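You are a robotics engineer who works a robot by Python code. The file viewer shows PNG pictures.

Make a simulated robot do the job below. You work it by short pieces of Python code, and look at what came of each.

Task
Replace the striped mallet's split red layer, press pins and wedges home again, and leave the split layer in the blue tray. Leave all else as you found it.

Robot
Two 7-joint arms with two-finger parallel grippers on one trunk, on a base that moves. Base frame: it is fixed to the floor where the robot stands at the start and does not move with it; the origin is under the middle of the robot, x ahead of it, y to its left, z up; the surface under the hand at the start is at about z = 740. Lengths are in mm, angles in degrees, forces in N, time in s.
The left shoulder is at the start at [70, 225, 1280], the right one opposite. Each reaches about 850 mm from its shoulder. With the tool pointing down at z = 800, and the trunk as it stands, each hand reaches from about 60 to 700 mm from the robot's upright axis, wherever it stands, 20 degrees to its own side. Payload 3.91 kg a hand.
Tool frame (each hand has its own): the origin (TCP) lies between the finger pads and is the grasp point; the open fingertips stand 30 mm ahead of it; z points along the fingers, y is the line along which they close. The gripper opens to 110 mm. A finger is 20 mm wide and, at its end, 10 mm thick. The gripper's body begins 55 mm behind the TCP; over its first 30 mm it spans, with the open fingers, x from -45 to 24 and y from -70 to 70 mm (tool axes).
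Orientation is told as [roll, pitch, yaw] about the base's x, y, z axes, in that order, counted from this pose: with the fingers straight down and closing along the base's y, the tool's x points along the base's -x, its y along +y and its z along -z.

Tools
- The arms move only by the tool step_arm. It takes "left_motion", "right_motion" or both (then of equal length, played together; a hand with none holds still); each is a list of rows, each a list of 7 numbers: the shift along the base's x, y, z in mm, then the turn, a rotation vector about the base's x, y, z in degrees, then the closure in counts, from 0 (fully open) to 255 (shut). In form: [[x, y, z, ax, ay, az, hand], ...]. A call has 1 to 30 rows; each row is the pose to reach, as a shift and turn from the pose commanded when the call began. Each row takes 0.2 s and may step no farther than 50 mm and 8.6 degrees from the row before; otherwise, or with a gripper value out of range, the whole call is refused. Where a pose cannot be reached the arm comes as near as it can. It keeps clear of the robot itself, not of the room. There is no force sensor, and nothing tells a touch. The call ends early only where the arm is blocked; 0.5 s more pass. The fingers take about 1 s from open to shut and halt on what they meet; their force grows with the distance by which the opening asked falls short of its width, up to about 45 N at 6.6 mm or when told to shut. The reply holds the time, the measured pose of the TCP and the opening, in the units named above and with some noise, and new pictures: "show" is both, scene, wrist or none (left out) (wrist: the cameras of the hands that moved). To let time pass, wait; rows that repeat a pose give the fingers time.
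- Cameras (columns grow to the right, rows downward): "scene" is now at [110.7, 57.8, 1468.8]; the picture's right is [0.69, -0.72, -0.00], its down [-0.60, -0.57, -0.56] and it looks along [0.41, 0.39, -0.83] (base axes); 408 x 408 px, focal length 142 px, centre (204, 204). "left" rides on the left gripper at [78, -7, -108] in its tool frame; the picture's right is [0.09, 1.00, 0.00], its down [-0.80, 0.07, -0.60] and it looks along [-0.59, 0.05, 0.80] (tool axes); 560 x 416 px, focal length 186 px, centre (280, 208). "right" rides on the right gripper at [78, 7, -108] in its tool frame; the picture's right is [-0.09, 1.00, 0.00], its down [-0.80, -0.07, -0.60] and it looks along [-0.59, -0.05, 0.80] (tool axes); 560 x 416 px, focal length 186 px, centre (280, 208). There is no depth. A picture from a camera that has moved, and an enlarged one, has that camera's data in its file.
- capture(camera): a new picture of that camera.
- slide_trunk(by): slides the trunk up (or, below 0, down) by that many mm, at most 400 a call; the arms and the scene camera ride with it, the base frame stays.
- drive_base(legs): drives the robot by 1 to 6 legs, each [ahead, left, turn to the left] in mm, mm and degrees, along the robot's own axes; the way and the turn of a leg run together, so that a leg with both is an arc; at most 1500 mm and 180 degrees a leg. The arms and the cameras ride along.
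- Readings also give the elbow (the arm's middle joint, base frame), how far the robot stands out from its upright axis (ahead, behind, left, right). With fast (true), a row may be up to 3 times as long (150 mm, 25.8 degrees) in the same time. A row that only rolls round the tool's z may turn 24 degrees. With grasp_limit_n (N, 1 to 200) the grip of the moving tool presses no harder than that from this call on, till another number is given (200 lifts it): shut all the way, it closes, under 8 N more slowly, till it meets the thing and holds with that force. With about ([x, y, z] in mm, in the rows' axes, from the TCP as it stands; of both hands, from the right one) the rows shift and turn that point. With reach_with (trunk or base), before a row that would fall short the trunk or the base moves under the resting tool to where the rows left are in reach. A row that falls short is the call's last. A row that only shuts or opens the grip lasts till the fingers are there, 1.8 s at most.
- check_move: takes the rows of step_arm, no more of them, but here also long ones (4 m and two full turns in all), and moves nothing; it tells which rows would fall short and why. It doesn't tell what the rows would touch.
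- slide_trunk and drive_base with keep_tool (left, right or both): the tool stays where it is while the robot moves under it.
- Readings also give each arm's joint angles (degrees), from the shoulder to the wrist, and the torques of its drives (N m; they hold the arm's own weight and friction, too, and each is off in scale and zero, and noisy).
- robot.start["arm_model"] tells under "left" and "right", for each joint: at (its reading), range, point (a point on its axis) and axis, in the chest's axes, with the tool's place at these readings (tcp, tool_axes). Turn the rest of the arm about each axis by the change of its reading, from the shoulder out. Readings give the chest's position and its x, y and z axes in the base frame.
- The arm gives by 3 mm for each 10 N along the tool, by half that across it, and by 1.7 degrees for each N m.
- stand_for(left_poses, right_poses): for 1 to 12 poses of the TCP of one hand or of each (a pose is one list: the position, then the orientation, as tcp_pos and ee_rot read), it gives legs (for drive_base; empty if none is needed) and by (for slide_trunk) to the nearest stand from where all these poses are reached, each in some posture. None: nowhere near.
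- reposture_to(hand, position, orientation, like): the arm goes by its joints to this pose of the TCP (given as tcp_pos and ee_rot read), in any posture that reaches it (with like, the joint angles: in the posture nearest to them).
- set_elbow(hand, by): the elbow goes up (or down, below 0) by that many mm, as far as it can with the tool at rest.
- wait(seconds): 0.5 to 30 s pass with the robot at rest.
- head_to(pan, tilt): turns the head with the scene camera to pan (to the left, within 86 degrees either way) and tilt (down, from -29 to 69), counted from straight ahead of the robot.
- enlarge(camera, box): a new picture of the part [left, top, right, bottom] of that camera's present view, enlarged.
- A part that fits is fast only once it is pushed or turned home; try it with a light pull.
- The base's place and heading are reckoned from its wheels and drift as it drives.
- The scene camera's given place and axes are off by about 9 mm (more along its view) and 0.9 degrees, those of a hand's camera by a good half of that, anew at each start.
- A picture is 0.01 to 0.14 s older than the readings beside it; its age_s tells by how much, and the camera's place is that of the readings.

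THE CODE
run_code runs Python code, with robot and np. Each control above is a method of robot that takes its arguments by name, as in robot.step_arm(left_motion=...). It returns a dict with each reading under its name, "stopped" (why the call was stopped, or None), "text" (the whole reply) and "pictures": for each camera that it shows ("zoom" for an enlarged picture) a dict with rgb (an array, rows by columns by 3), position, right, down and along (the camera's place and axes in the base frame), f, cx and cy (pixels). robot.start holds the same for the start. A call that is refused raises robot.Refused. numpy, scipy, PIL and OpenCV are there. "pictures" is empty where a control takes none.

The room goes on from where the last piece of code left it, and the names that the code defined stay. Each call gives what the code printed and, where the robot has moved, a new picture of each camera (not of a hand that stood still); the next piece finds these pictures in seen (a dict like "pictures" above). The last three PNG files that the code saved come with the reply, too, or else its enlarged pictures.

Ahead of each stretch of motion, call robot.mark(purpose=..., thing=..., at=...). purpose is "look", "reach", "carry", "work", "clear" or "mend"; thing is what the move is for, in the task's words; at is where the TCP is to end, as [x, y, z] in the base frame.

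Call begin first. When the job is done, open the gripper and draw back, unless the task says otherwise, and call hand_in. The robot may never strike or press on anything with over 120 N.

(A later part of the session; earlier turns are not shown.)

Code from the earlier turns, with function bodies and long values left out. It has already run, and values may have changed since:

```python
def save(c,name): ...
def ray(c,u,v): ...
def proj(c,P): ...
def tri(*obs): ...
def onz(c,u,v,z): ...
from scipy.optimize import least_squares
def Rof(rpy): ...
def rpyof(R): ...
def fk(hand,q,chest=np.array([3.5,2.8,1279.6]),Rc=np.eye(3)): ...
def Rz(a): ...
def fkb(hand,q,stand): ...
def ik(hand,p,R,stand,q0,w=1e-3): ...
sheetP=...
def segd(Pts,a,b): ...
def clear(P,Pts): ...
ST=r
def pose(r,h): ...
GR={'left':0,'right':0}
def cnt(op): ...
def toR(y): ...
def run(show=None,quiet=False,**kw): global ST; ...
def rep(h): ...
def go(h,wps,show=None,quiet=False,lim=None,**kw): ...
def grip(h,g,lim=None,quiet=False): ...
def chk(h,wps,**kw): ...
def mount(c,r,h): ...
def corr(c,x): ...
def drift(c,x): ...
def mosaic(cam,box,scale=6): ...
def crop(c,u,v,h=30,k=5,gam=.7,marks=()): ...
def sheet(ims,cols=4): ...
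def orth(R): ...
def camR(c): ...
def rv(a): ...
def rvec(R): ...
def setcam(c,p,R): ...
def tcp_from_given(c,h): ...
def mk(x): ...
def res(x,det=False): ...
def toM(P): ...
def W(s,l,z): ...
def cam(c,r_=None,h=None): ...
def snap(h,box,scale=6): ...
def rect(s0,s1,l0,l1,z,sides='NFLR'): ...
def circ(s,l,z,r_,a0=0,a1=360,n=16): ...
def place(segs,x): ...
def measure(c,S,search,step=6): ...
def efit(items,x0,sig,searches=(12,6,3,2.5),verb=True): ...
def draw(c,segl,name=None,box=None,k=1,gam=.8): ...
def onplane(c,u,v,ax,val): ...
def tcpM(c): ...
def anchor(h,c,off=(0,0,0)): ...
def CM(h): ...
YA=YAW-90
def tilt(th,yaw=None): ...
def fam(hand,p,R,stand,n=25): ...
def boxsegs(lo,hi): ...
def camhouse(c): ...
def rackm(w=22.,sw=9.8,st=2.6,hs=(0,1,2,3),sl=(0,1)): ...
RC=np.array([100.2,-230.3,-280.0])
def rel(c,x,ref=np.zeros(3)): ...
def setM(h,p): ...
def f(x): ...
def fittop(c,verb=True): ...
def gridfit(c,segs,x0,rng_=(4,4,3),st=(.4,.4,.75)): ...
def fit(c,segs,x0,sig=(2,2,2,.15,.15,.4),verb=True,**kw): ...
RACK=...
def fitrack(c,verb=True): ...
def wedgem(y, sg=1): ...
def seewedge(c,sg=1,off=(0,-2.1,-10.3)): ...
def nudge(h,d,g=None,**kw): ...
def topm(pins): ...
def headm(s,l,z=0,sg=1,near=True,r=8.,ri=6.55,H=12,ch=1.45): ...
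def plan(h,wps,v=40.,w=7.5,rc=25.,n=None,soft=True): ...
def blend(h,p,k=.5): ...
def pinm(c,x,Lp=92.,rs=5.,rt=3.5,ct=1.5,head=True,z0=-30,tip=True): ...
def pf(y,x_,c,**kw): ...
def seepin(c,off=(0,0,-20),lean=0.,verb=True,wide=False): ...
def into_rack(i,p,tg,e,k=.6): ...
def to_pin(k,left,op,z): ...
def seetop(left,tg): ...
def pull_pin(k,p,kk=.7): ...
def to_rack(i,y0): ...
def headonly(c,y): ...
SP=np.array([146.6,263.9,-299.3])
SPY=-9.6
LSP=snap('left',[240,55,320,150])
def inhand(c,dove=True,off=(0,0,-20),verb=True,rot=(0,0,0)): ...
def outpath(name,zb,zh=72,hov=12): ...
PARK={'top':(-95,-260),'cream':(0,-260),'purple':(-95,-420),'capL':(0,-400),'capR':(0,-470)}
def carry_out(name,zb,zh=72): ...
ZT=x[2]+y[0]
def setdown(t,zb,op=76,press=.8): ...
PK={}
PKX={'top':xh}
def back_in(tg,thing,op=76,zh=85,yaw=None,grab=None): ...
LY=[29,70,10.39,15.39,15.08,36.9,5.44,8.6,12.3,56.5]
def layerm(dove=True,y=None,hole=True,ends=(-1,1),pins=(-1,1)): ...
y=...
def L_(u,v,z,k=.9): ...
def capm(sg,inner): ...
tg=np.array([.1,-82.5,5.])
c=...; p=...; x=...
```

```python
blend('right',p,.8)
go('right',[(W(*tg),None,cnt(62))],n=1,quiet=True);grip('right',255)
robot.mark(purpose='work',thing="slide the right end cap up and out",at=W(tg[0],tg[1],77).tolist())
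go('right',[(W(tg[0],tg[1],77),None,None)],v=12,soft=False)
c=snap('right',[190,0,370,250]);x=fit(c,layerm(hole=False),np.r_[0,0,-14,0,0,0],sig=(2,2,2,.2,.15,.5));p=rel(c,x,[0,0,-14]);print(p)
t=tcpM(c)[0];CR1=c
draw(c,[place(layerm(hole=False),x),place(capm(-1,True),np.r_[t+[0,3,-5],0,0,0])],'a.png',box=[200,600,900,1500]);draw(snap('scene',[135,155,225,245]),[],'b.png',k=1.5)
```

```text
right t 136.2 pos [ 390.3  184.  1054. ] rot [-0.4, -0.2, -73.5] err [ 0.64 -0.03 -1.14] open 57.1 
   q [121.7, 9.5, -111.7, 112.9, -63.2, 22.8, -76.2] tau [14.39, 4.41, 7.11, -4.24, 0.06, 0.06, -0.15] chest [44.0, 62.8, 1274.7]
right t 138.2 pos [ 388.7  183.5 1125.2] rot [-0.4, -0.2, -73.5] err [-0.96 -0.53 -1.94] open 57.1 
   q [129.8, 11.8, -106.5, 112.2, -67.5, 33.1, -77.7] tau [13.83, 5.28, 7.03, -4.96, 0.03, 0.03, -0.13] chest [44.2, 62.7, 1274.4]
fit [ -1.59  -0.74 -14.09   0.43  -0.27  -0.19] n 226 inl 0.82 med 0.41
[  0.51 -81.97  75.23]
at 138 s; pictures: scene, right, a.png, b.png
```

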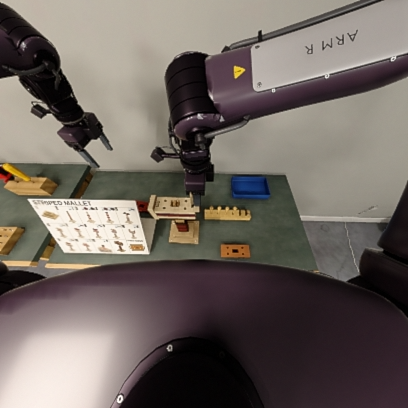

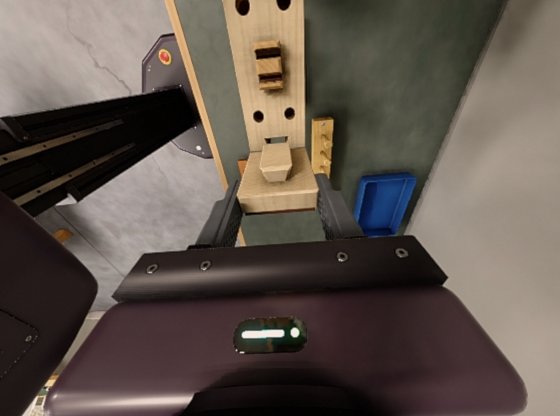

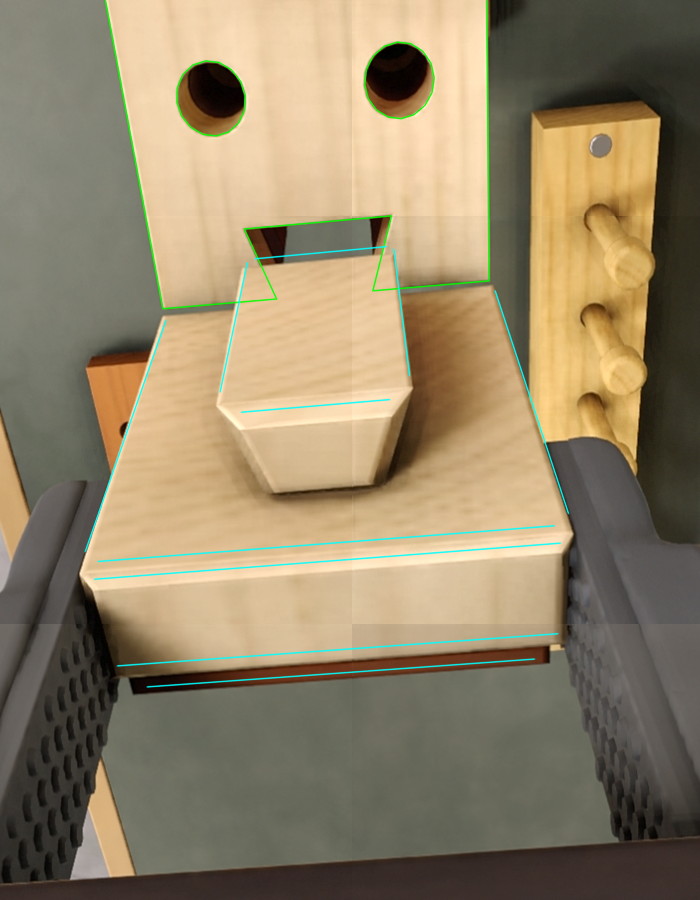

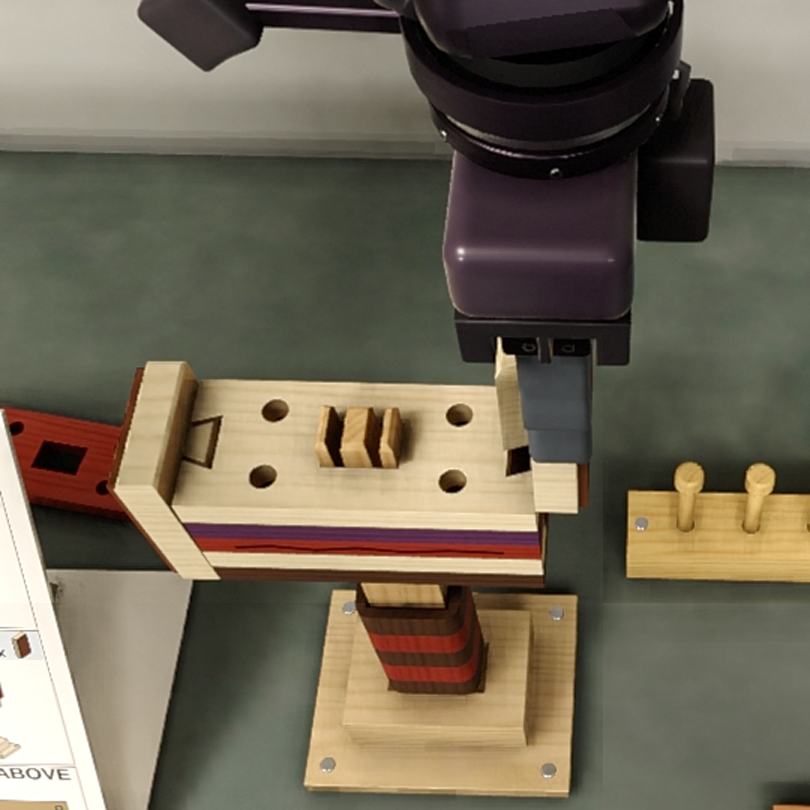

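```python
def capm(sg,inner):
    S=rect(-27.5,27.5,-6.5,6.5,0,'LR')+[[(-25,sg*11.7,-2),(25,sg*11.7,-2)]]
    if inner:
        S+=[[(a*29,-sg*8,-35),(a*29,-sg*8,-82)] for a in (-1,1)]
        S+=[[(a*11.6,-sg*21.3,-17),(a*11.6,-sg*21.3,-67)] for a in (-1,1)]+[[(-9,-sg*19.8,-14),(9,-sg*19.8,-14)],[(-10.5,-sg*21.3,-68.5),(10.5,-sg*21.3,-68.5)]]
        S+=[[(a*16,-sg*8,-82.5),(a*28,-sg*8,-82.5)] for a in (-1,1)]
    return S
xc=fit(c,capm(-1,True),np.r_[t+[0,2,-4.5],0,0,0],sig=(1,2,2,1,.5,.5),rng_=(1.2,2,2));print(xc[:3]-t,'rel. layer',xc[:3]-x[:3]-[0,0,14])
draw(c,[place(capm(-1,True),xc)],'b.png',box=[200,800,900,1350])
zb=84-(xc[2]-t[2]);print(zb)
blend('right',p,.5)
c,t=carry_out('capR',zb,zh=112)
x=fit(c,RACK,np.r_[RC,0,0,0]);print('by rack',rel(c,x,RC))
draw(c,[place(RACK,x)],'a.png',k=.6)
```

```text
fit [ -1.08 -79.57  72.71  -0.44   0.63  -0.14] n 180 inl 0.83 med 0.27
[-0.    3.14 -2.43] rel. layer [  0.51 -78.83  72.8 ]
86.42804455641856
right t 142.9 pos [ 498.7 -186.4  836.8] rot [0.0, 0.1, -73.4] err [-0.82  1.17  0.37] open 57.1 
   q [89.1, 74.7, -124.2, 107.7, -56.1, -10.4, -149.1] tau [10.42, 1.27, 7.03, 0.18, 0.05, 0.22, -0.13] chest [45.0, 58.9, 1273.8]
believed [  -0.96 -469.58 -213.73] [-0.96  0.42 -0.02]
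code30:15: RuntimeWarning: Mean of empty slice.
  sc=np.sqrt(np.minimum(g,.04)).mean(1)
numpy/_core/_methods.py:136: RuntimeWarning: invalid value encountered in divide
  ret = um.true_divide(
Traceback (most recent call last):
  File "code30", line 19, in fit
    return efit([(c,lambda x:place(segs,x))],x,sig,searches=(5,3,2),verb=verb)
  File "code17", line 56, in efit
    s=least_squares(rr,x,x_scale=sig);x=s.x
  File "code17", line 55, in rr
    e=rs(x)/fs;return np.r_[np.sign(e)*np.sqrt(np.log1p(e*e)),(x-x0)/sig]
      ~~^^^
  File "code17", line 52, in rs
    return np.concatenate(o)
           ~~~~~~~~~~~~~~^^^
ValueError: need at least one array to concatenate
at 143 s; pictures: scene, right, b.png
```

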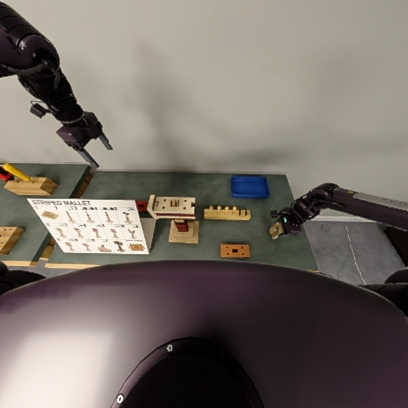

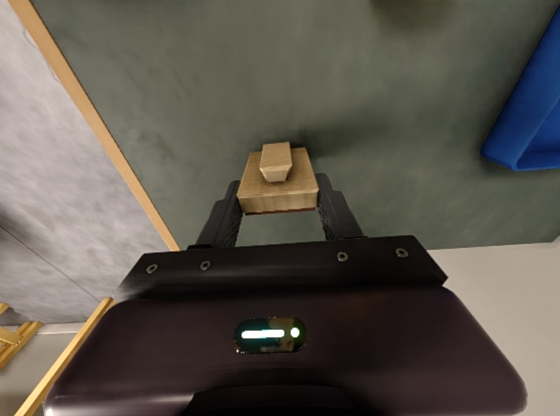

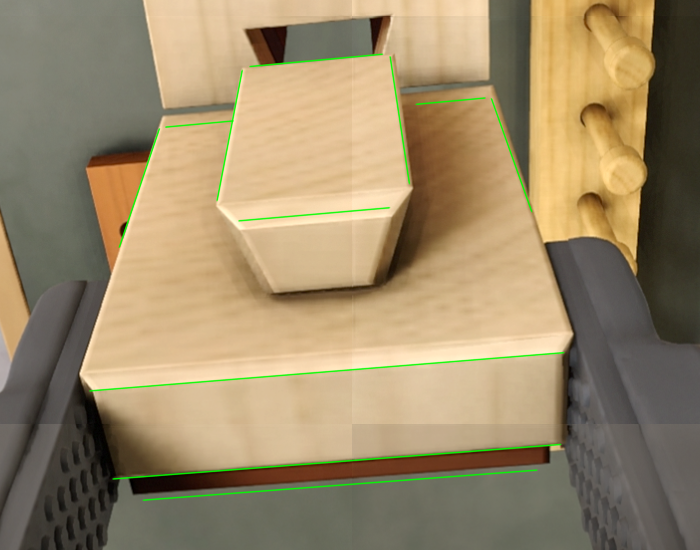

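```python
t1=tcpM(CR1)[0]
obs=[((163,116),lambda y:(-29,y[6],-y[7])),((492,86),lambda y:(29,y[6],-y[7])),
((243,69),lambda y:(-y[8],y[9],-y[10])),((393,55),lambda y:(y[8],y[9],-y[10])),
((217,206),lambda y:(-y[8],y[9],-15.5)),((412,187),lambda y:(y[8],y[9],-15.5)),
((81,374),lambda y:(-29,y[6],-1.5)),((573,335),lambda y:(29,y[6],-1.5)),
((93,391),lambda y:(-27.5,y[6]-1.5,0)),((563,352),lambda y:(27.5,y[6]-1.5,0)),
((118,478),lambda y:(-27.5,-6.5,0)),((560,444),lambda y:(27.5,-6.5,0)),
((133,494),lambda y:(-26.8,-y[11],-2)),((548,462),lambda y:(26.8,-y[11],-2))]
y0=np.r_[t1+[0,3,-3.9],0,0,0,8,82.5,11.6,21.3,68.5,11.7]
sg_=np.array([1,2,2,1,.5,.5,.3,1,.4,.4,1.5,.6])
def r_(y): return np.r_[np.concatenate([proj(CR1,place([f(y)],y[:6]))[0]-(np.array(uv)+[200,800]) for uv,f in obs])/1.2,(y-y0)/sg_]
s=least_squares(r_,y0);print(s.x[:3]-t1,s.x[3:],np.round(s.fun[:28],1))
save(crop(CR1,360+200,200+800,200,2),'a.png')
```

```text
[ 0.08  2.03 -3.9 ] [ 0.83  0.31  0.04  8.19 83.75 11.72 21.56 64.68 10.99] [ 0.2  0.6 -0.   0.2 -0.4 -0.4  0.1 -0.6 -0.1 -0.2 -0.4  1.4 -0.2  0.   0.4 -0.9  0.8 -0.3 -0.6  0.8 -0.4 -0.6 -0.7 -0.4 -0.4  0.1  1.7  0.4]
at 143 s; pictures: a.png
```

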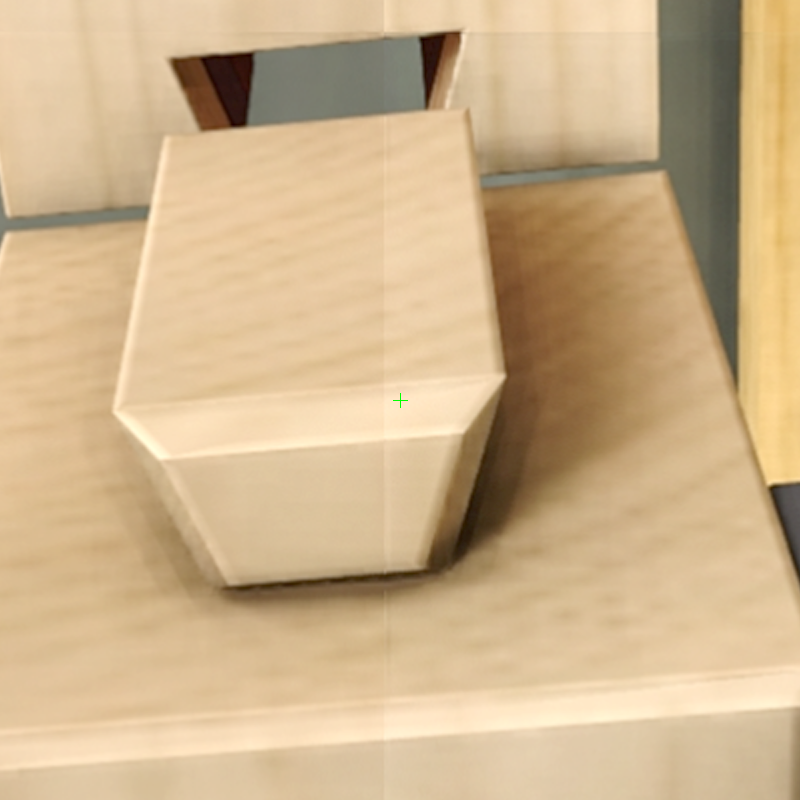

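```python
CY=s.x[6:].copy()
def capm(sg,inner):
    S=rect(-27.5,27.5,-6.5,6.7,0,'LR') if sg<0 else rect(-27.5,27.5,-6.7,6.5,0,'LR')
    S+=[[(-25,sg*11.,-2),(25,sg*11.,-2)]]
    if inner:
        S+=[[(a*29,-sg*8.2,-40),(a*29,-sg*8.2,-82)] for a in (-1,1)]
        S+=[[(a*11.72,-sg*21.56,-17),(a*11.72,-sg*21.56,-63)] for a in (-1,1)]+[[(-9,-sg*20.,-14),(9,-sg*20.,-14)],[(-10.5,-sg*21.56,-64.7),(10.5,-sg*21.56,-64.7)]]
        S+=[[(a*16,-sg*8.2,-83.75),(a*28,-sg*8.2,-83.75)] for a in (-1,1)]
    return S
PK['capR']=setdown(t,87.9,press=.5)
c=snap('right',[210,120,350,250]);t=tcpM(c)[0]
xc=fit(c,capm(-1,True),np.r_[t+[0,2,-4],0,0,0],sig=(1,2,2,1,.5,.5),rng_=(2,3,3));print(xc[:3]-t,xc);PKX['capR']=xc
draw(c,[place(capm(-1,True),xc)],'a.png',k=.8)
```

```text
right t 143.9 pos [ 500.5 -187.7  826.2] rot [0.0, -0.1, -73.5] err [ 1.71 -0.22  0.8 ] open 57.1 
   q [87.7, 73.6, -124.5, 106.3, -54.5, -10.4, -149.4] tau [8.79, 1.33, 6.44, 0.85, 0.26, 0.32, -0.1] chest [44.6, 59.0, 1273.9]
fit [   0.55 -465.46 -226.11   -0.38    0.16    0.09] n 225 inl 0.97 med 0.32
[ 0.77  4.11 -1.68] [   0.55 -465.46 -226.11   -0.38    0.16    0.09]
at 145 s; pictures: scene, right, a.png
```

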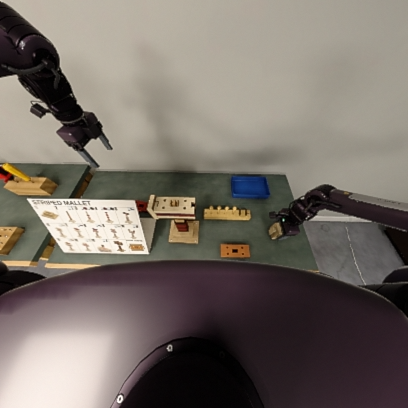

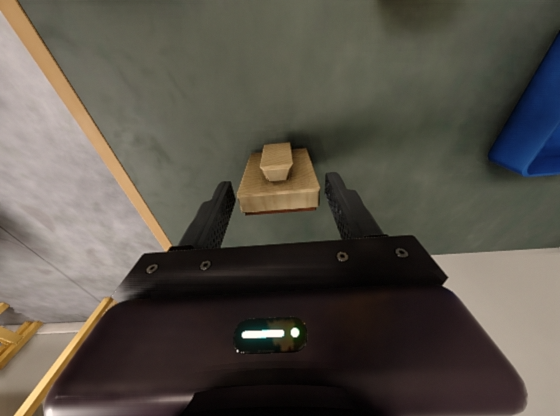

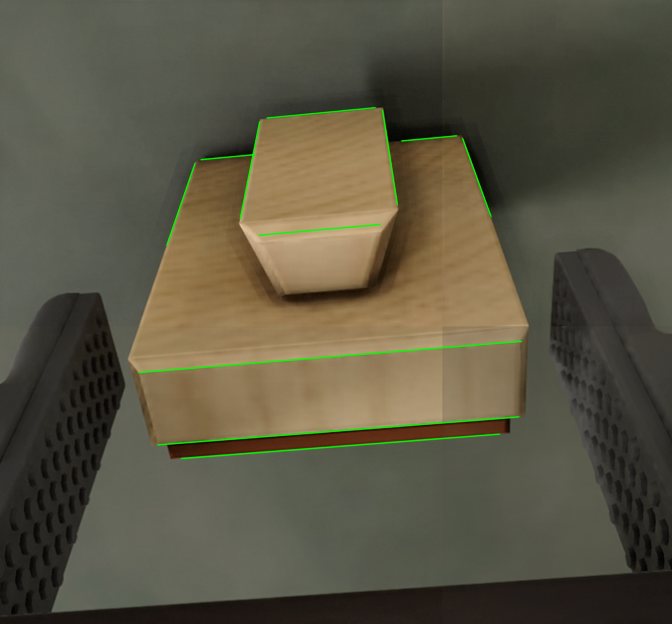

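```python
setM('right',PK['capR']+[0,0,.5])
tg=np.array([0,82.5,46.])
back_in(tg,'left end cap',grab=[0,82.5,5])
c=snap('right',[190,60,370,250]);CL0=c
LM=layerm(hole=False)
x=fit(c,LM,np.r_[0,0,-14,0,0,0],sig=(2,2,2,.2,.15,.5));p=rel(c,x,[0,0,-14]);print(p,p-tg)
draw(c,[place(LM,x),place(capm(1,False),x+[0,79.5,14,0,0,0])],'a.png',k=.9)
```

```text
right t 149.7 pos [ 346.   334.2 1129.8] rot [-0.1, -0.2, -73.5] err [ 3.26 -8.02 33.66] open 76.1 
   q [122.9, -16.7, -99.6, 79.1, -76.8, 34.4, -82.0] tau [13.82, 8.2, 6.85, -5.3, 0.05, 0.21, -0.15] chest [44.5, 62.8, 1276.4]
fit [ -0.68   0.4  -13.79  -0.05  -0.01  -0.21] n 192 inl 0.97 med 0.13
[ 1.53 72.92 79.21] [ 1.53 -9.58 33.21]
at 150 s; pictures: scene, right, a.png
```

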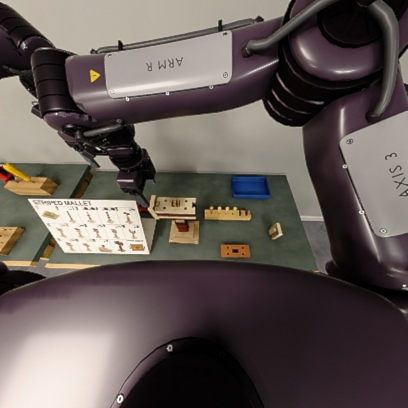

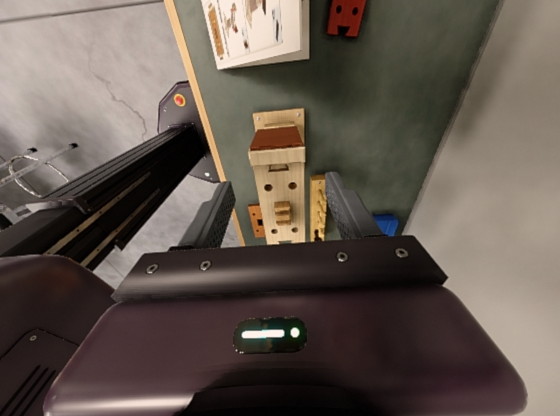

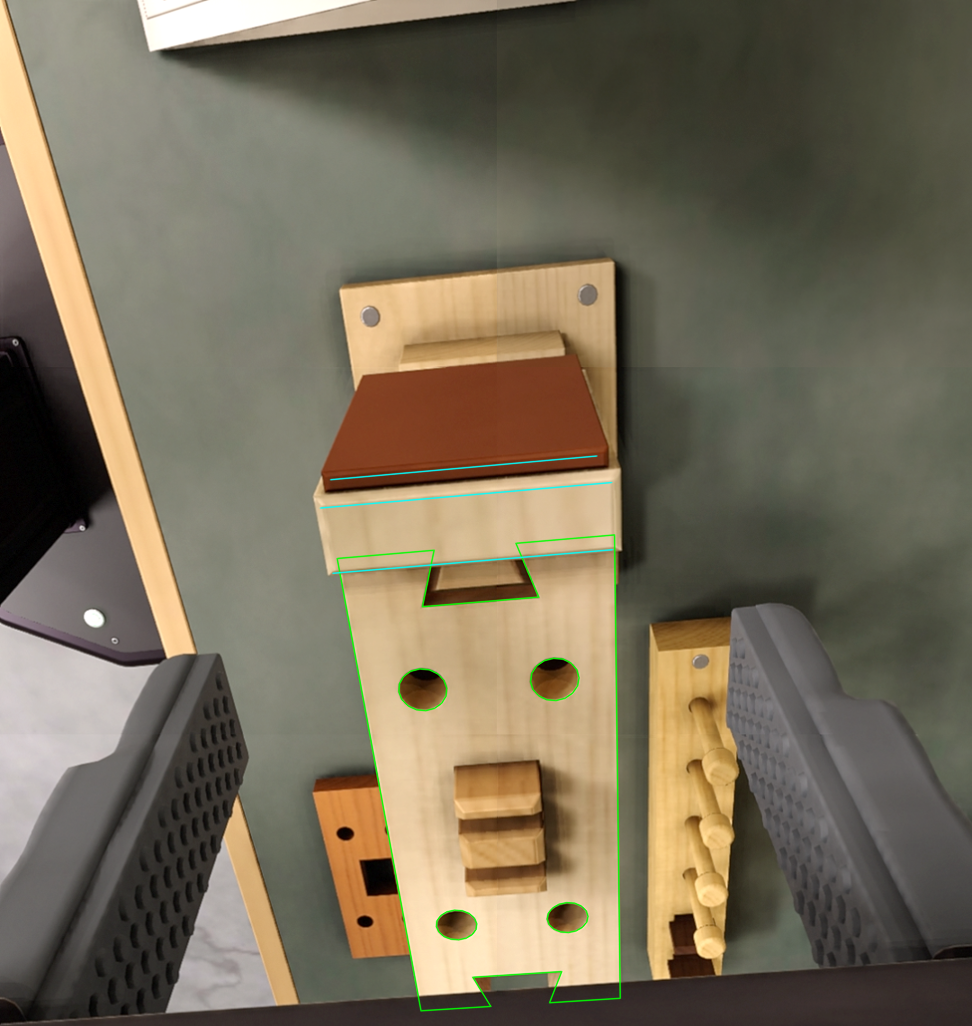

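```python
print(ST['stopped']);print(ST['text'])
setM('right',p)
print(robot.check_move(right_motion=plan('right',[(W(0,82.5,46),None,None),(W(0,82.5,5),None,None)],v=15,soft=False))['text'])
save(np.zeros((8,8,3),np.uint8),'a.png')
```

```text
None
clock: 149.7
left_tcp_pos: [430.8, 557.7, 1141.3]
left_ee_rot: [0.0, -0.2, -83.0]
left_opening: 80.0
left_joint angles: [134.8, 46.2, -135.2, 85.5, -82.7, 29.7, 18.9]
left_joint torques: [15.1, -8.0, 5.98, -3.09, 0.12, -0.06, -0.05]
left_elbow: [133.3, 541.0, 1420.5]
right_tcp_pos: [346.0, 334.2, 1129.8]
right_ee_rot: [-0.1, -0.2, -73.5]
right_opening: 76.1
right_joint angles: [122.9, -16.7, -99.6, 79.1, -76.8, 34.4, -82.0]
right_joint torques: [13.82, 8.2, 6.85, -5.3, 0.05, 0.21, -0.15]
right_elbow: [370.6, 36.6, 1426.0]
right hand out of reach, approached as far as the arm can: row 18 (row 18: the arm would meet the robot's body; short by 11.0 mm and 0.0 degrees)
right joints allow a turn about the tool's z of: [250.0, -20.0]
trunk travel left (down, up): [-770.0, 170.0]
robot x, y, heading: [41.1, 56.3, 17.9]
stands out: [582.0, 265.0, 514.0, 291.0]
chest position: [44.5, 62.8, 1276.4]
chest axes: [[0.9539, 0.3001, -0.0042], [-0.3001, 0.9539, -0.0021], [0.0033, 0.0032, 1.0]]
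head pan, tilt: [0.0, 59.9]
every row is in reach
at 150 s; pictures: scene, a.png
```

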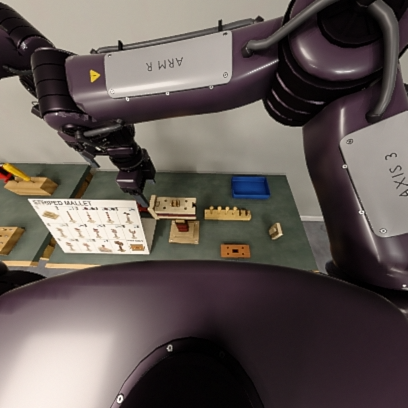

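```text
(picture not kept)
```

```python
xsp=fit(LSP,layerm(),np.r_[SP,0,0,SPY],sig=(3,3,3,.2,.2,1),rng_=(5,5,3));print(tcpM(LSP))
SP=xsp[:3].copy();SPY=xsp[5]
blend('left',tcpM(LSP)[0],.7)
tg=np.array([0,82.5,5.])
rowsR=plan('right',[(W(0,82.5,46),None,None),(W(*tg),None,cnt(70))],v=15)
rowsL=plan('left',[(W(SP[0],SP[1],-215),YA+SPY,None)],v=36)
N=max(len(rowsL),len(rowsR));rowsL+=[rowsL[-1]]*(N-len(rowsL));rowsR=[[0,0,0,0,0,0,GR['right']]]*(N-len(rowsR))+rowsR
t=robot.check_move(left_motion=rowsL,right_motion=rowsR)['text'];print(t,N)
if 'every row' in t:
    robot.mark(purpose='reach',thing="left end cap (right hand), spare red layer (left hand)",at=W(*tg).tolist())
    r=run(left=rowsL,right=rowsR)
    P=fk('left',r['left_joint angles'],np.array(r['chest position']),np.array(r['chest axes']).T)[0];print('sheet clearance',clear(P,sheetP),[toM(q) for q in P[3:]])
    c=snap('right',[190,60,370,250]);CL0=c
    x=fit(c,LM,np.r_[0,0,-14,0,0,0],sig=(2,2,2,.2,.15,.5));p=rel(c,x,[0,0,-14]);print(p,p-tg)
    draw(c,[place(LM,x),place(capm(1,False),x+[0,79.5,14,0,0,0])],'a.png',box=[100,400,1000,1140],k=.9)
    draw(snap('scene',[20,120,200,250],scale=5),[],'b.png')
```

```text
fit [ 146.16  262.79 -297.01   -0.03    0.     -9.66] n 236 inl 0.98 med 0.20
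(array([146.33, 264.59,  90.62]), array([ -0.  ,  -0.14, -99.44]))
every row is in reach 12
left t 154.1 pos [430.6 556.9 835.2] rot [0.0, -0.2, -83.0] err [-1.14  0.32  0.06] open 80.0 
   q [89.5, 46.2, -125.5, 74.9, -54.9, 8.3, 21.0] tau [16.43, 1.07, 5.39, -1.29, 0.18, 0.01, -0.05] chest [45.4, 63.3, 1274.1]
right t 154.1 pos [ 341.5  337.4 1055.9] rot [0.0, -0.1, -73.5] err [-1.24 -4.82  0.76] open 70.5 
   q [113.9, -18.5, -103.5, 80.1, -72.7, 25.6, -79.1] tau [14.32, 7.44, 7.23, -3.99, 0.06, 0.08, -0.18] chest [45.4, 63.3, 1274.1]
sheet clearance 122.7974245247339 [array([-85.68, 331.67, 210.05]), array([137.44, 250.88,  51.06]), array([143.05, 260.26, -23.13]), array([143.1 , 260.33, -78.13])]
fit [ -0.1   -0.28 -14.34   0.52   0.02  -0.25] n 119 inl 0.97 med 0.25
[-1.81 78.37  6.15] [-1.81 -4.13  1.15]
at 154 s; pictures: scene, right, left, a.png, b.png
```

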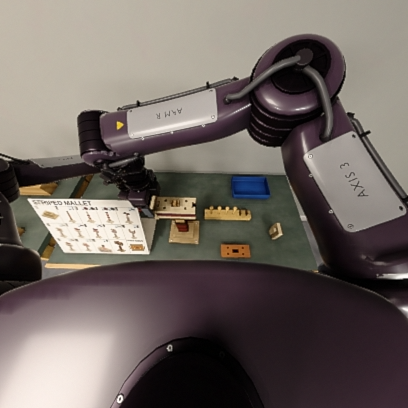

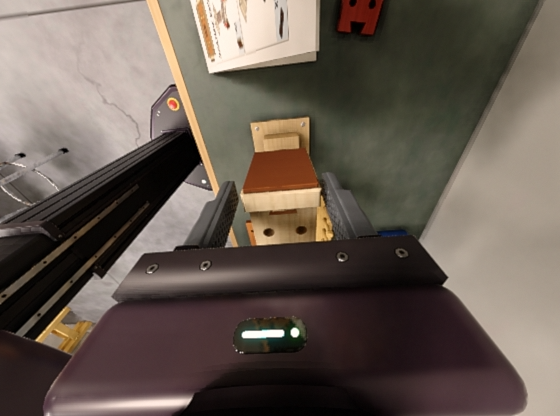

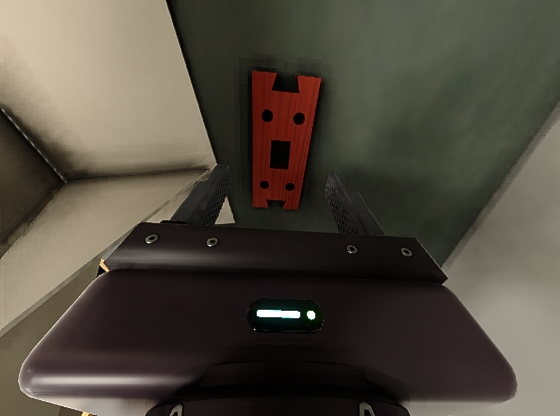

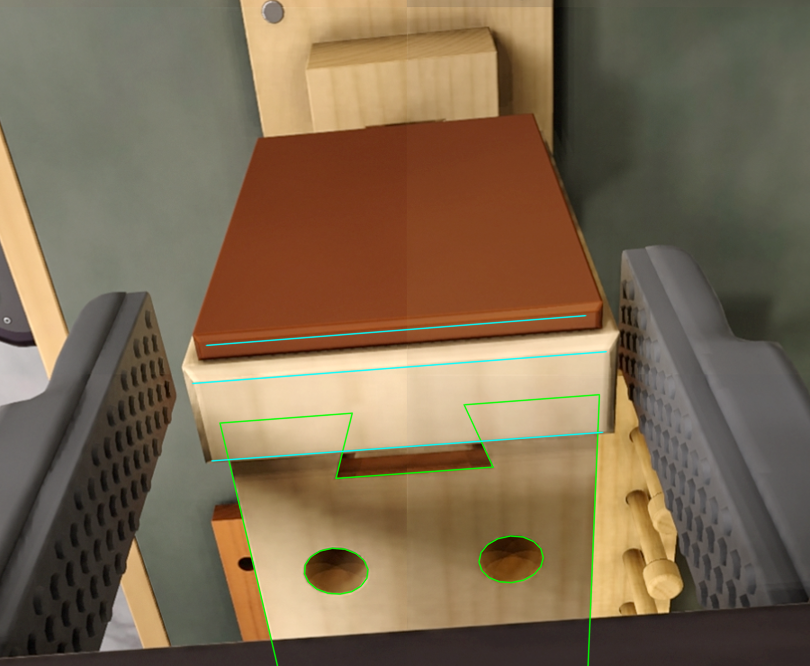

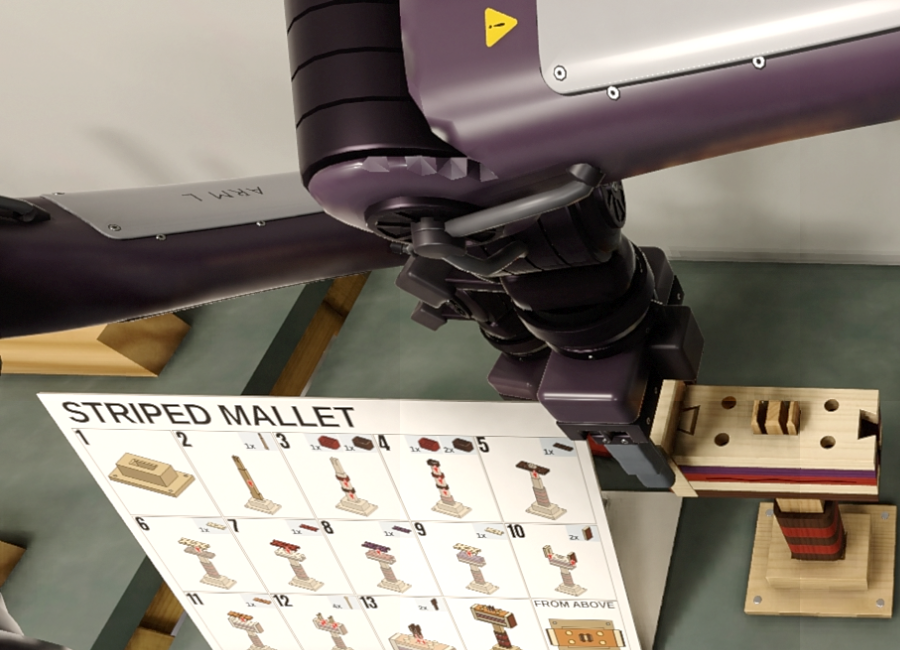

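```python
blend('right',p,.9)
go('right',[(W(*tg),None,cnt(64))],n=2,quiet=True)
c=snap('right',[190,60,370,250]);x=fit(c,LM,np.r_[0,0,-14,0,0,0],sig=(2,2,2,.2,.15,.5));p=rel(c,x,[0,0,-14]);print(p,p-tg)
if p[1]>80.8 and abs(p[0])<1.8:
    blend('right',p,.5)
    grip('right',255)
    robot.mark(purpose='work',thing="slide the left end cap up and out",at=W(tg[0],tg[1],110).tolist())
    go('right',[(W(tg[0],tg[1],72),None,None),(W(tg[0],tg[1],112),None,None)],v=[12,25],soft=False)
    c=snap('right',[190,60,370,250]);x=fit(c,LM,np.r_[0,0,-14,0,0,0],sig=(2,2,2,.2,.15,.5));p=rel(c,x,[0,0,-14]);print(p)
t=tcpM(c)[0];CL1=c
draw(c,[place(LM,x),place(capm(1,False),np.r_[t+[0,-3,-5],0,0,0])],'a.png',box=[200,300,900,1140]);draw(snap('scene',[115,155,215,245]),[],'b.png',k=1.5)
```

```text
fit [ -0.77  -1.48 -15.08   0.55   0.07  -0.36] n 124 inl 0.95 med 0.30
[ 0.05 81.87  5.51] [ 0.05 -0.63  0.51]
right t 156.1 pos [ 343.   340.4 1055.2] rot [-0.2, 0.0, -73.6] err [ 0.14 -1.53 -0.19] open 56.9 
   q [112.7, -19.0, -102.9, 78.4, -73.9, 25.0, -80.5] tau [14.67, 6.77, 7.16, -4.26, -0.03, 0.15, -0.18] chest [45.4, 63.6, 1274.4]
right t 157.9 pos [ 342.6  342.  1125.1] rot [-0.2, 0.0, -73.5] err [ -0.14  -0.22 -37.04] open 56.9 
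   q [116.6, -18.5, -94.7, 74.4, -83.9, 27.8, -85.7] tau [14.35, 8.54, 7.19, -4.54, 0.05, 0.19, -0.21] chest [44.4, 63.5, 1275.9]
fit [ -0.22  -0.03 -14.15  -0.12   0.02  -0.12] n 84 inl 0.95 med 0.20
[ 0.47 82.39 73.68]
at 158 s; pictures: scene, right, a.png, b.png
```

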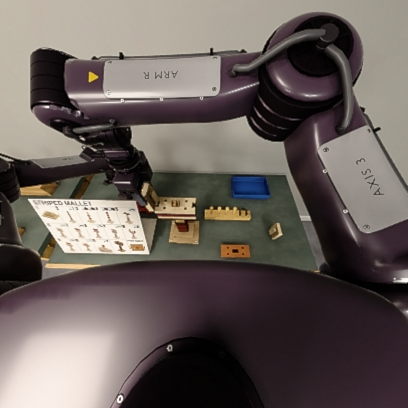

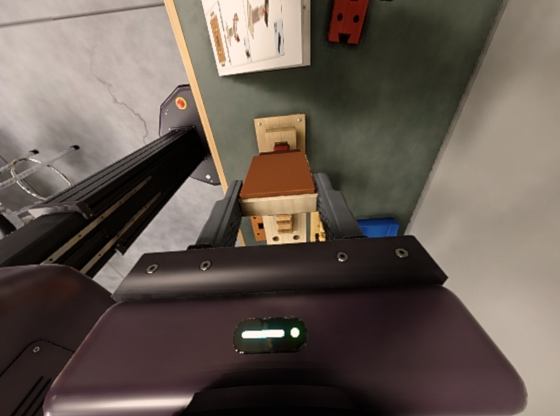

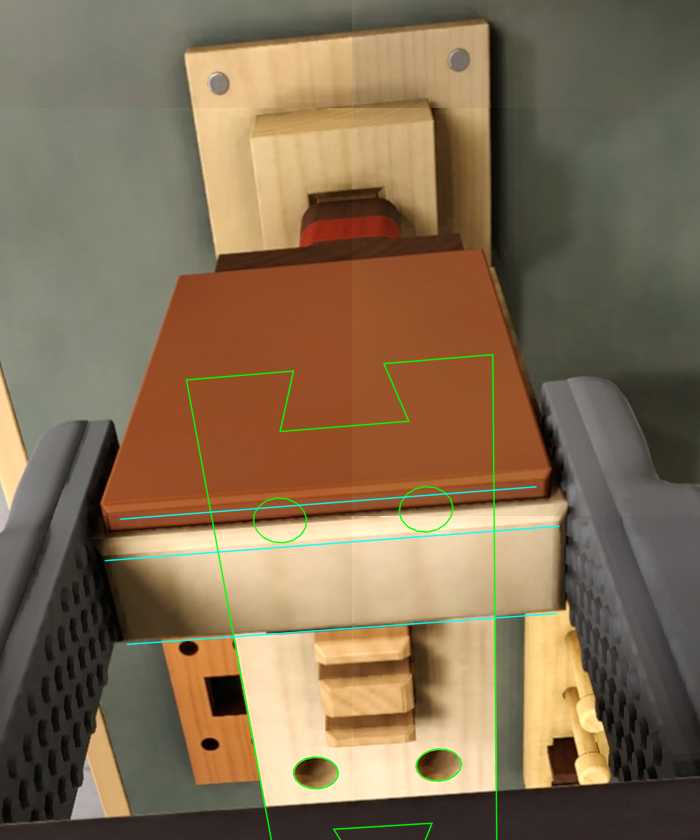

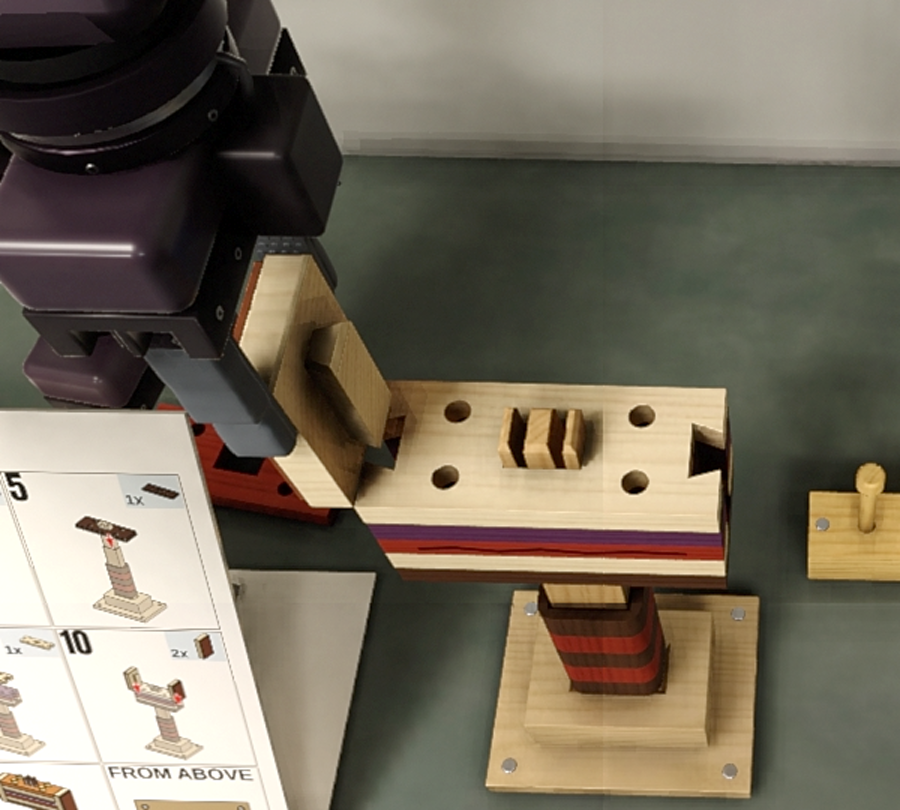

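```python
print([l for l in ST['text'].split('\n') if 'reach' in l or 'allow' in l])
setM('right',tcpM(c)[0])
for nm,wp in [('up',[(W(0,82.5,112),None,None)]),
  ('up+in',[(W(0,84,80),None,None),(W(0,60,100),None,None),(W(0,20,112),None,None),(W(30,-225,112),None,None)]),
  ('far side',[(W(0,84,76),None,None),(W(70,84,78),None,None),(W(70,-225,90),None,None)]),
  ('far up',[(W(0,84,76),None,None),(W(40,84,90),None,None),(W(40,20,112),None,None),(W(30,-225,112),None,None)])]:
    print(nm,robot.check_move(right_motion=plan('right',wp,v=25,soft=False))['text'])
save(np.zeros((8,8,3),np.uint8),'a.png')
```

```text
["right hand out of reach, approached as far as the arm can: row 7 (row 7: the arm would meet the robot's body; short by 13.0 mm and 0.0 degrees)", "right joints allow a turn about the tool's z of: [250.0, 0.0]"]
up right hand would fall short: row 1, 2, 3 (row 1: the arm would meet the robot's body; short by 13.0 mm and 0.0 degrees; the last pose is in reach with the trunk moved by 50.0 mm; with reach_with the robot looks for a place from which the rows are in reach)
up+in every row is in reach
far side right hand would fall short: row 1, 2, 3, 4 (row 1: the arm would meet the robot's body; short by 12.0 mm and 0.0 degrees; another posture of the arm reaches the last pose; with reach_with the robot looks for a place from which the rows are in reach)
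far up right hand would fall short: row 1, 2 (row 1: the arm would meet the robot's body; short by 12.0 mm and 0.0 degrees; another posture of the arm reaches the last pose; with reach_with the robot looks for a place from which the rows are in reach)
at 158 s; pictures: scene, a.png
```

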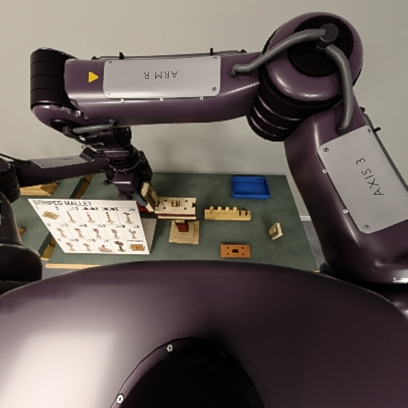

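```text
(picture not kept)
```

```python
robot.mark(purpose='carry',thing="left end cap to the table",at=W(0,82.5,124).tolist())
r=robot.slide_trunk(by=50,keep_tool='left');ST=r;print(r['stopped']);rep('right');rep('left')
c=snap('right',[190,60,370,250]);t=tcpM(c)[0];print(t);setM('right',t)
def capo(y=(26.8,11.7,81.5)):
    w,f,zb_=y
    return rect(-27.5,27.5,-6.7,6.5,0,'LR')+[[(-25,f-.8,-2),(25,f-.8,-2)],[(-25,f,-zb_),(25,f,-zb_)]]+[[(a*w,f,-8),(a*w,f,-78)] for a in (-1,1)]
xc=fit(c,capo(),np.r_[t+[0,-3,-5],0,0,0],sig=(1,2,2,1,.5,.5),rng_=(1.2,2,2));print(xc[:3]-t,xc)
y=efit([(c,lambda y:place(capo(y[6:]),y[:6]))],np.r_[t+[0,-2.6,-5.3],0,0,0,26.8,11.7,81.5],[.3,.5,.5,.5,.5,.5,.5,.5,2],searches=(8,5,3,2));print(y[:3]-t)
draw(c,[place(capo(y[6:]),y[:6])],'a.png',box=[200,450,900,1050]);CL2=c
```

```text
None
right t 159.3 pos [ 344.6  343.5 1172.8] rot [-0.2, 0.0, -73.6] err [ 1.58  1.34 49.13] open 56.9 
   q [116.7, -18.6, -94.7, 74.2, -83.9, 27.9, -85.8] tau [14.54, 8.36, 7.58, -4.2, -0.01, 0.21, -0.18] chest [44.7, 64.7, 1324.5]
left t 159.3 pos [430.5 555.8 834.4] rot [0.0, -0.2, -83.0] err [-1.24 -0.78 -0.74] open 80.0 
   q [82.2, 41.9, -125.9, 67.3, -49.2, 9.0, 20.2] tau [17.4, 2.5, 4.83, -0.73, 0.05, -0.09, 0.01] chest [44.7, 64.7, 1324.5]
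[  1.75  83.11 122.41]
fit [  2.01  82.33 119.65  -0.23  -0.58   0.25] n 209 inl 0.67 med 0.34
[ 0.26 -0.78 -2.76] [  2.01  82.33 119.65  -0.23  -0.58   0.25]
fit [  1.63  81.17 118.08  -1.39   0.    -0.09  26.76  12.14  86.82] n 213 inl 0.88 med 0.12
[-0.12 -1.94 -4.33]
at 159 s; pictures: scene, right, a.png
```

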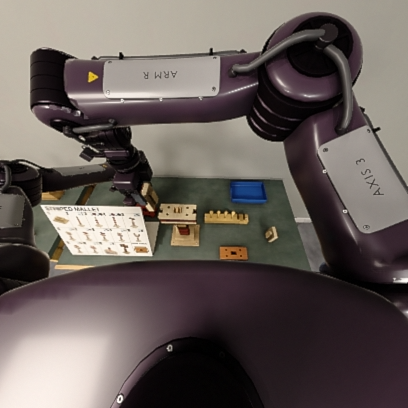

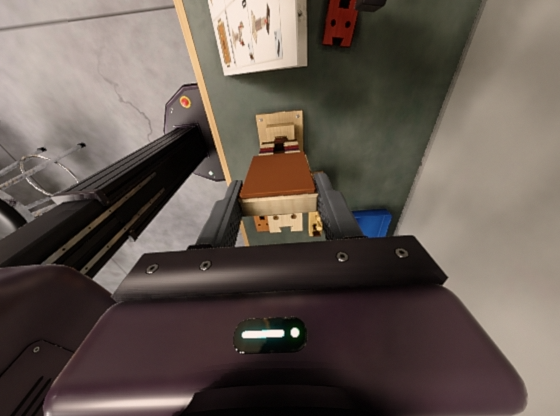

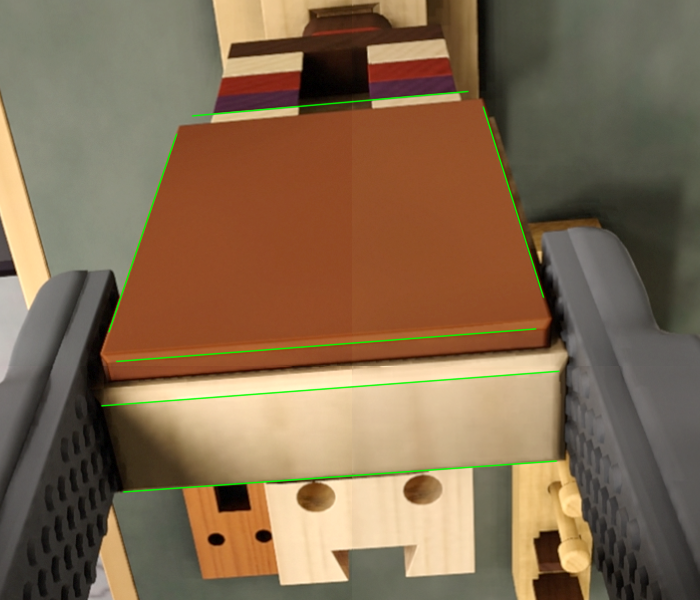

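```python
PARK['capL']=(0,-390)
wp,tg=outpath('capL',89,zh=112);wp=[(W(20,-225,122),None,None)]+wp[2:]
t_=robot.check_move(right_motion=plan('right',wp,v=42,rc=[50,40]))['text'];print(t_)
if 'every row' in t_:
    go('right',wp,v=42,rc=[50,40])
    c=snap('right',[210,120,350,250]);t=tcpM(c)[0];print(t,t-tg)
    y=efit([(c,lambda y:place(capo(y[6:]),y[:6]))],np.r_[t+[0,-2.3,-4.6],0,0,0,26.8,11.9,81.5],[.3,.5,.5,.5,.5,.5,.5,.5,.5],searches=(8,5,3,2));print(y[:3]-t)
    draw(c,[place(capo(y[6:]),y[:6])],'a.png');CL3=c
```

```text
every row is in reach
right t 164.4 pos [ 476.1 -111.8  840.4] rot [-0.1, 0.0, -73.5] err [-0.72 -0.95  1.4 ] open 56.9 
   q [79.0, 60.1, -122.4, 105.5, -50.2, -15.7, -137.7] tau [11.47, 2.75, 6.57, 1.15, -0.03, 0.05, -0.13] chest [45.2, 61.1, 1327.4]
[  -1.3  -390.69 -210.72] [-1.3  -0.69  0.42]
fit [  -1.36 -392.13 -214.42   -1.21   -0.23    0.06   26.81   12.02   81.64] n 210 inl 0.99 med 0.10
[-0.06 -1.44 -3.7 ]
at 164 s; pictures: scene, right, a.png
```

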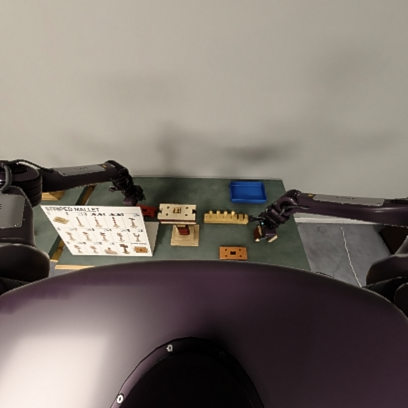

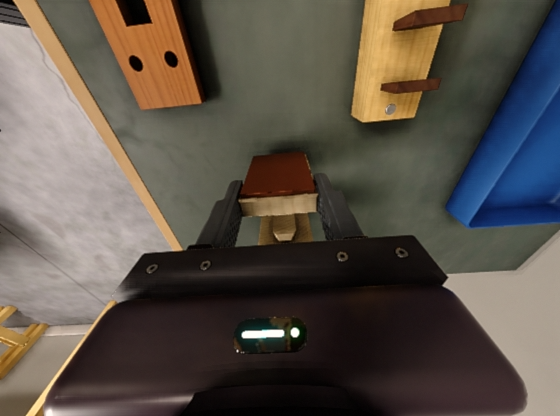

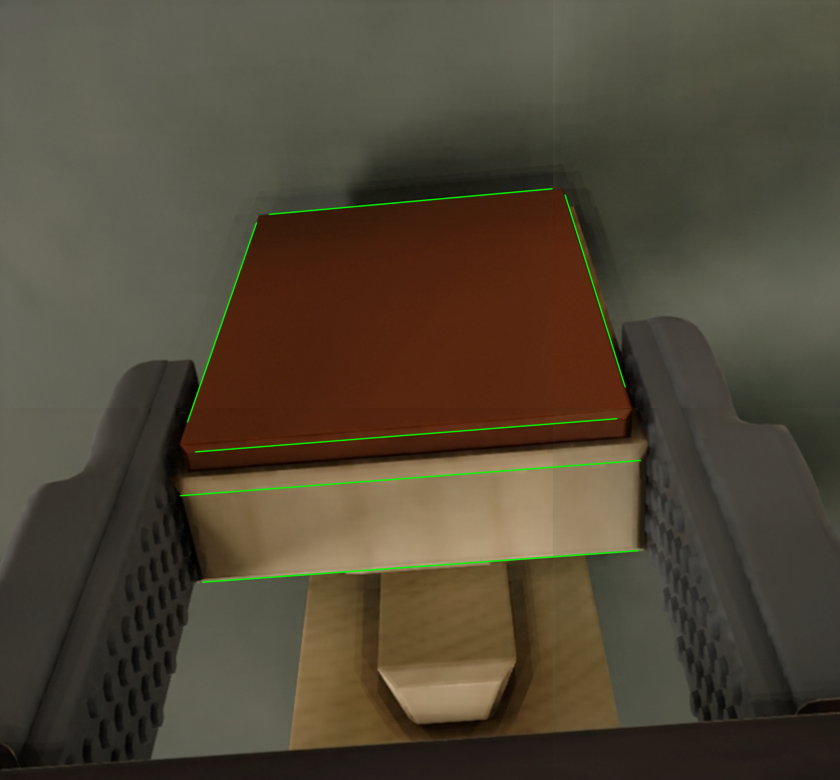

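```python
PK['capL']=setdown(t,88.3,press=.3)
c=snap('right',[210,120,350,250]);t=tcpM(c)[0]
y=efit([(c,lambda y:place(capo([26.8,12,81.6]),y))],np.r_[t+[0,-2.3,-3],-.6,0,0],[.7,1,1,1,.5,.5],searches=(12,8,5,3,2));print(y[:3]-t)
draw(c,[place(capo([26.8,12,81.6]),y)],'b.png',k=.6);CL4=c;PKX['capL']=y
if abs(y[3])<2 and abs(y[1]-t[1]+2)<3:
    setM('right',PK['capL']+[0,0,.5])
    tg=np.array([0,0,40.])
    back_in(tg,'cream layer',grab=[0,0,6])
    c=snap('right',[190,10,370,250]);x=fit(c,LM,np.r_[0,0,-14,0,0,0],sig=(2,2,2,.2,.15,.5));p=rel(c,x,[0,0,-14]);print(p,p-tg,tcpM(c)[1])
    draw(c,[place(LM,x)],'a.png',k=.7)
```

```text
right t 165.6 pos [ 477.5 -111.5  828.6] rot [-0.1, 0.1, -73.5] err [1.42 0.07 2.6 ] open 56.9 
   q [77.4, 58.9, -122.6, 103.4, -48.3, -15.6, -138.6] tau [10.64, 3.98, 5.78, 1.18, 0.14, 0.11, -0.13] chest [45.1, 61.1, 1327.4]
fit [   0.46 -392.05 -226.2    -1.61    0.07    0.08] n 210 inl 1.00 med 0.13
[ 0.33 -0.67 -2.94]
right t 171.1 pos [ 366.3  262.3 1090.2] rot [-0.1, 0.0, -73.5] err [ 0.15 -0.82  0.06] open 76.3 
   q [116.3, -4.6, -108.2, 98.8, -65.8, 22.7, -75.0] tau [14.8, 6.32, 7.62, -3.74, 0.0, 0.01, -0.14] chest [45.5, 64.1, 1324.7]
fit [ -0.68  -0.83 -14.05  -0.15  -0.    -0.2 ] n 360 inl 0.90 med 0.27
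[ 0.37 -0.98 40.26] [ 0.37 -0.98  0.26] [ -0.14   0.01 -89.97]
at 171 s; pictures: scene, right, b.png, a.png
```

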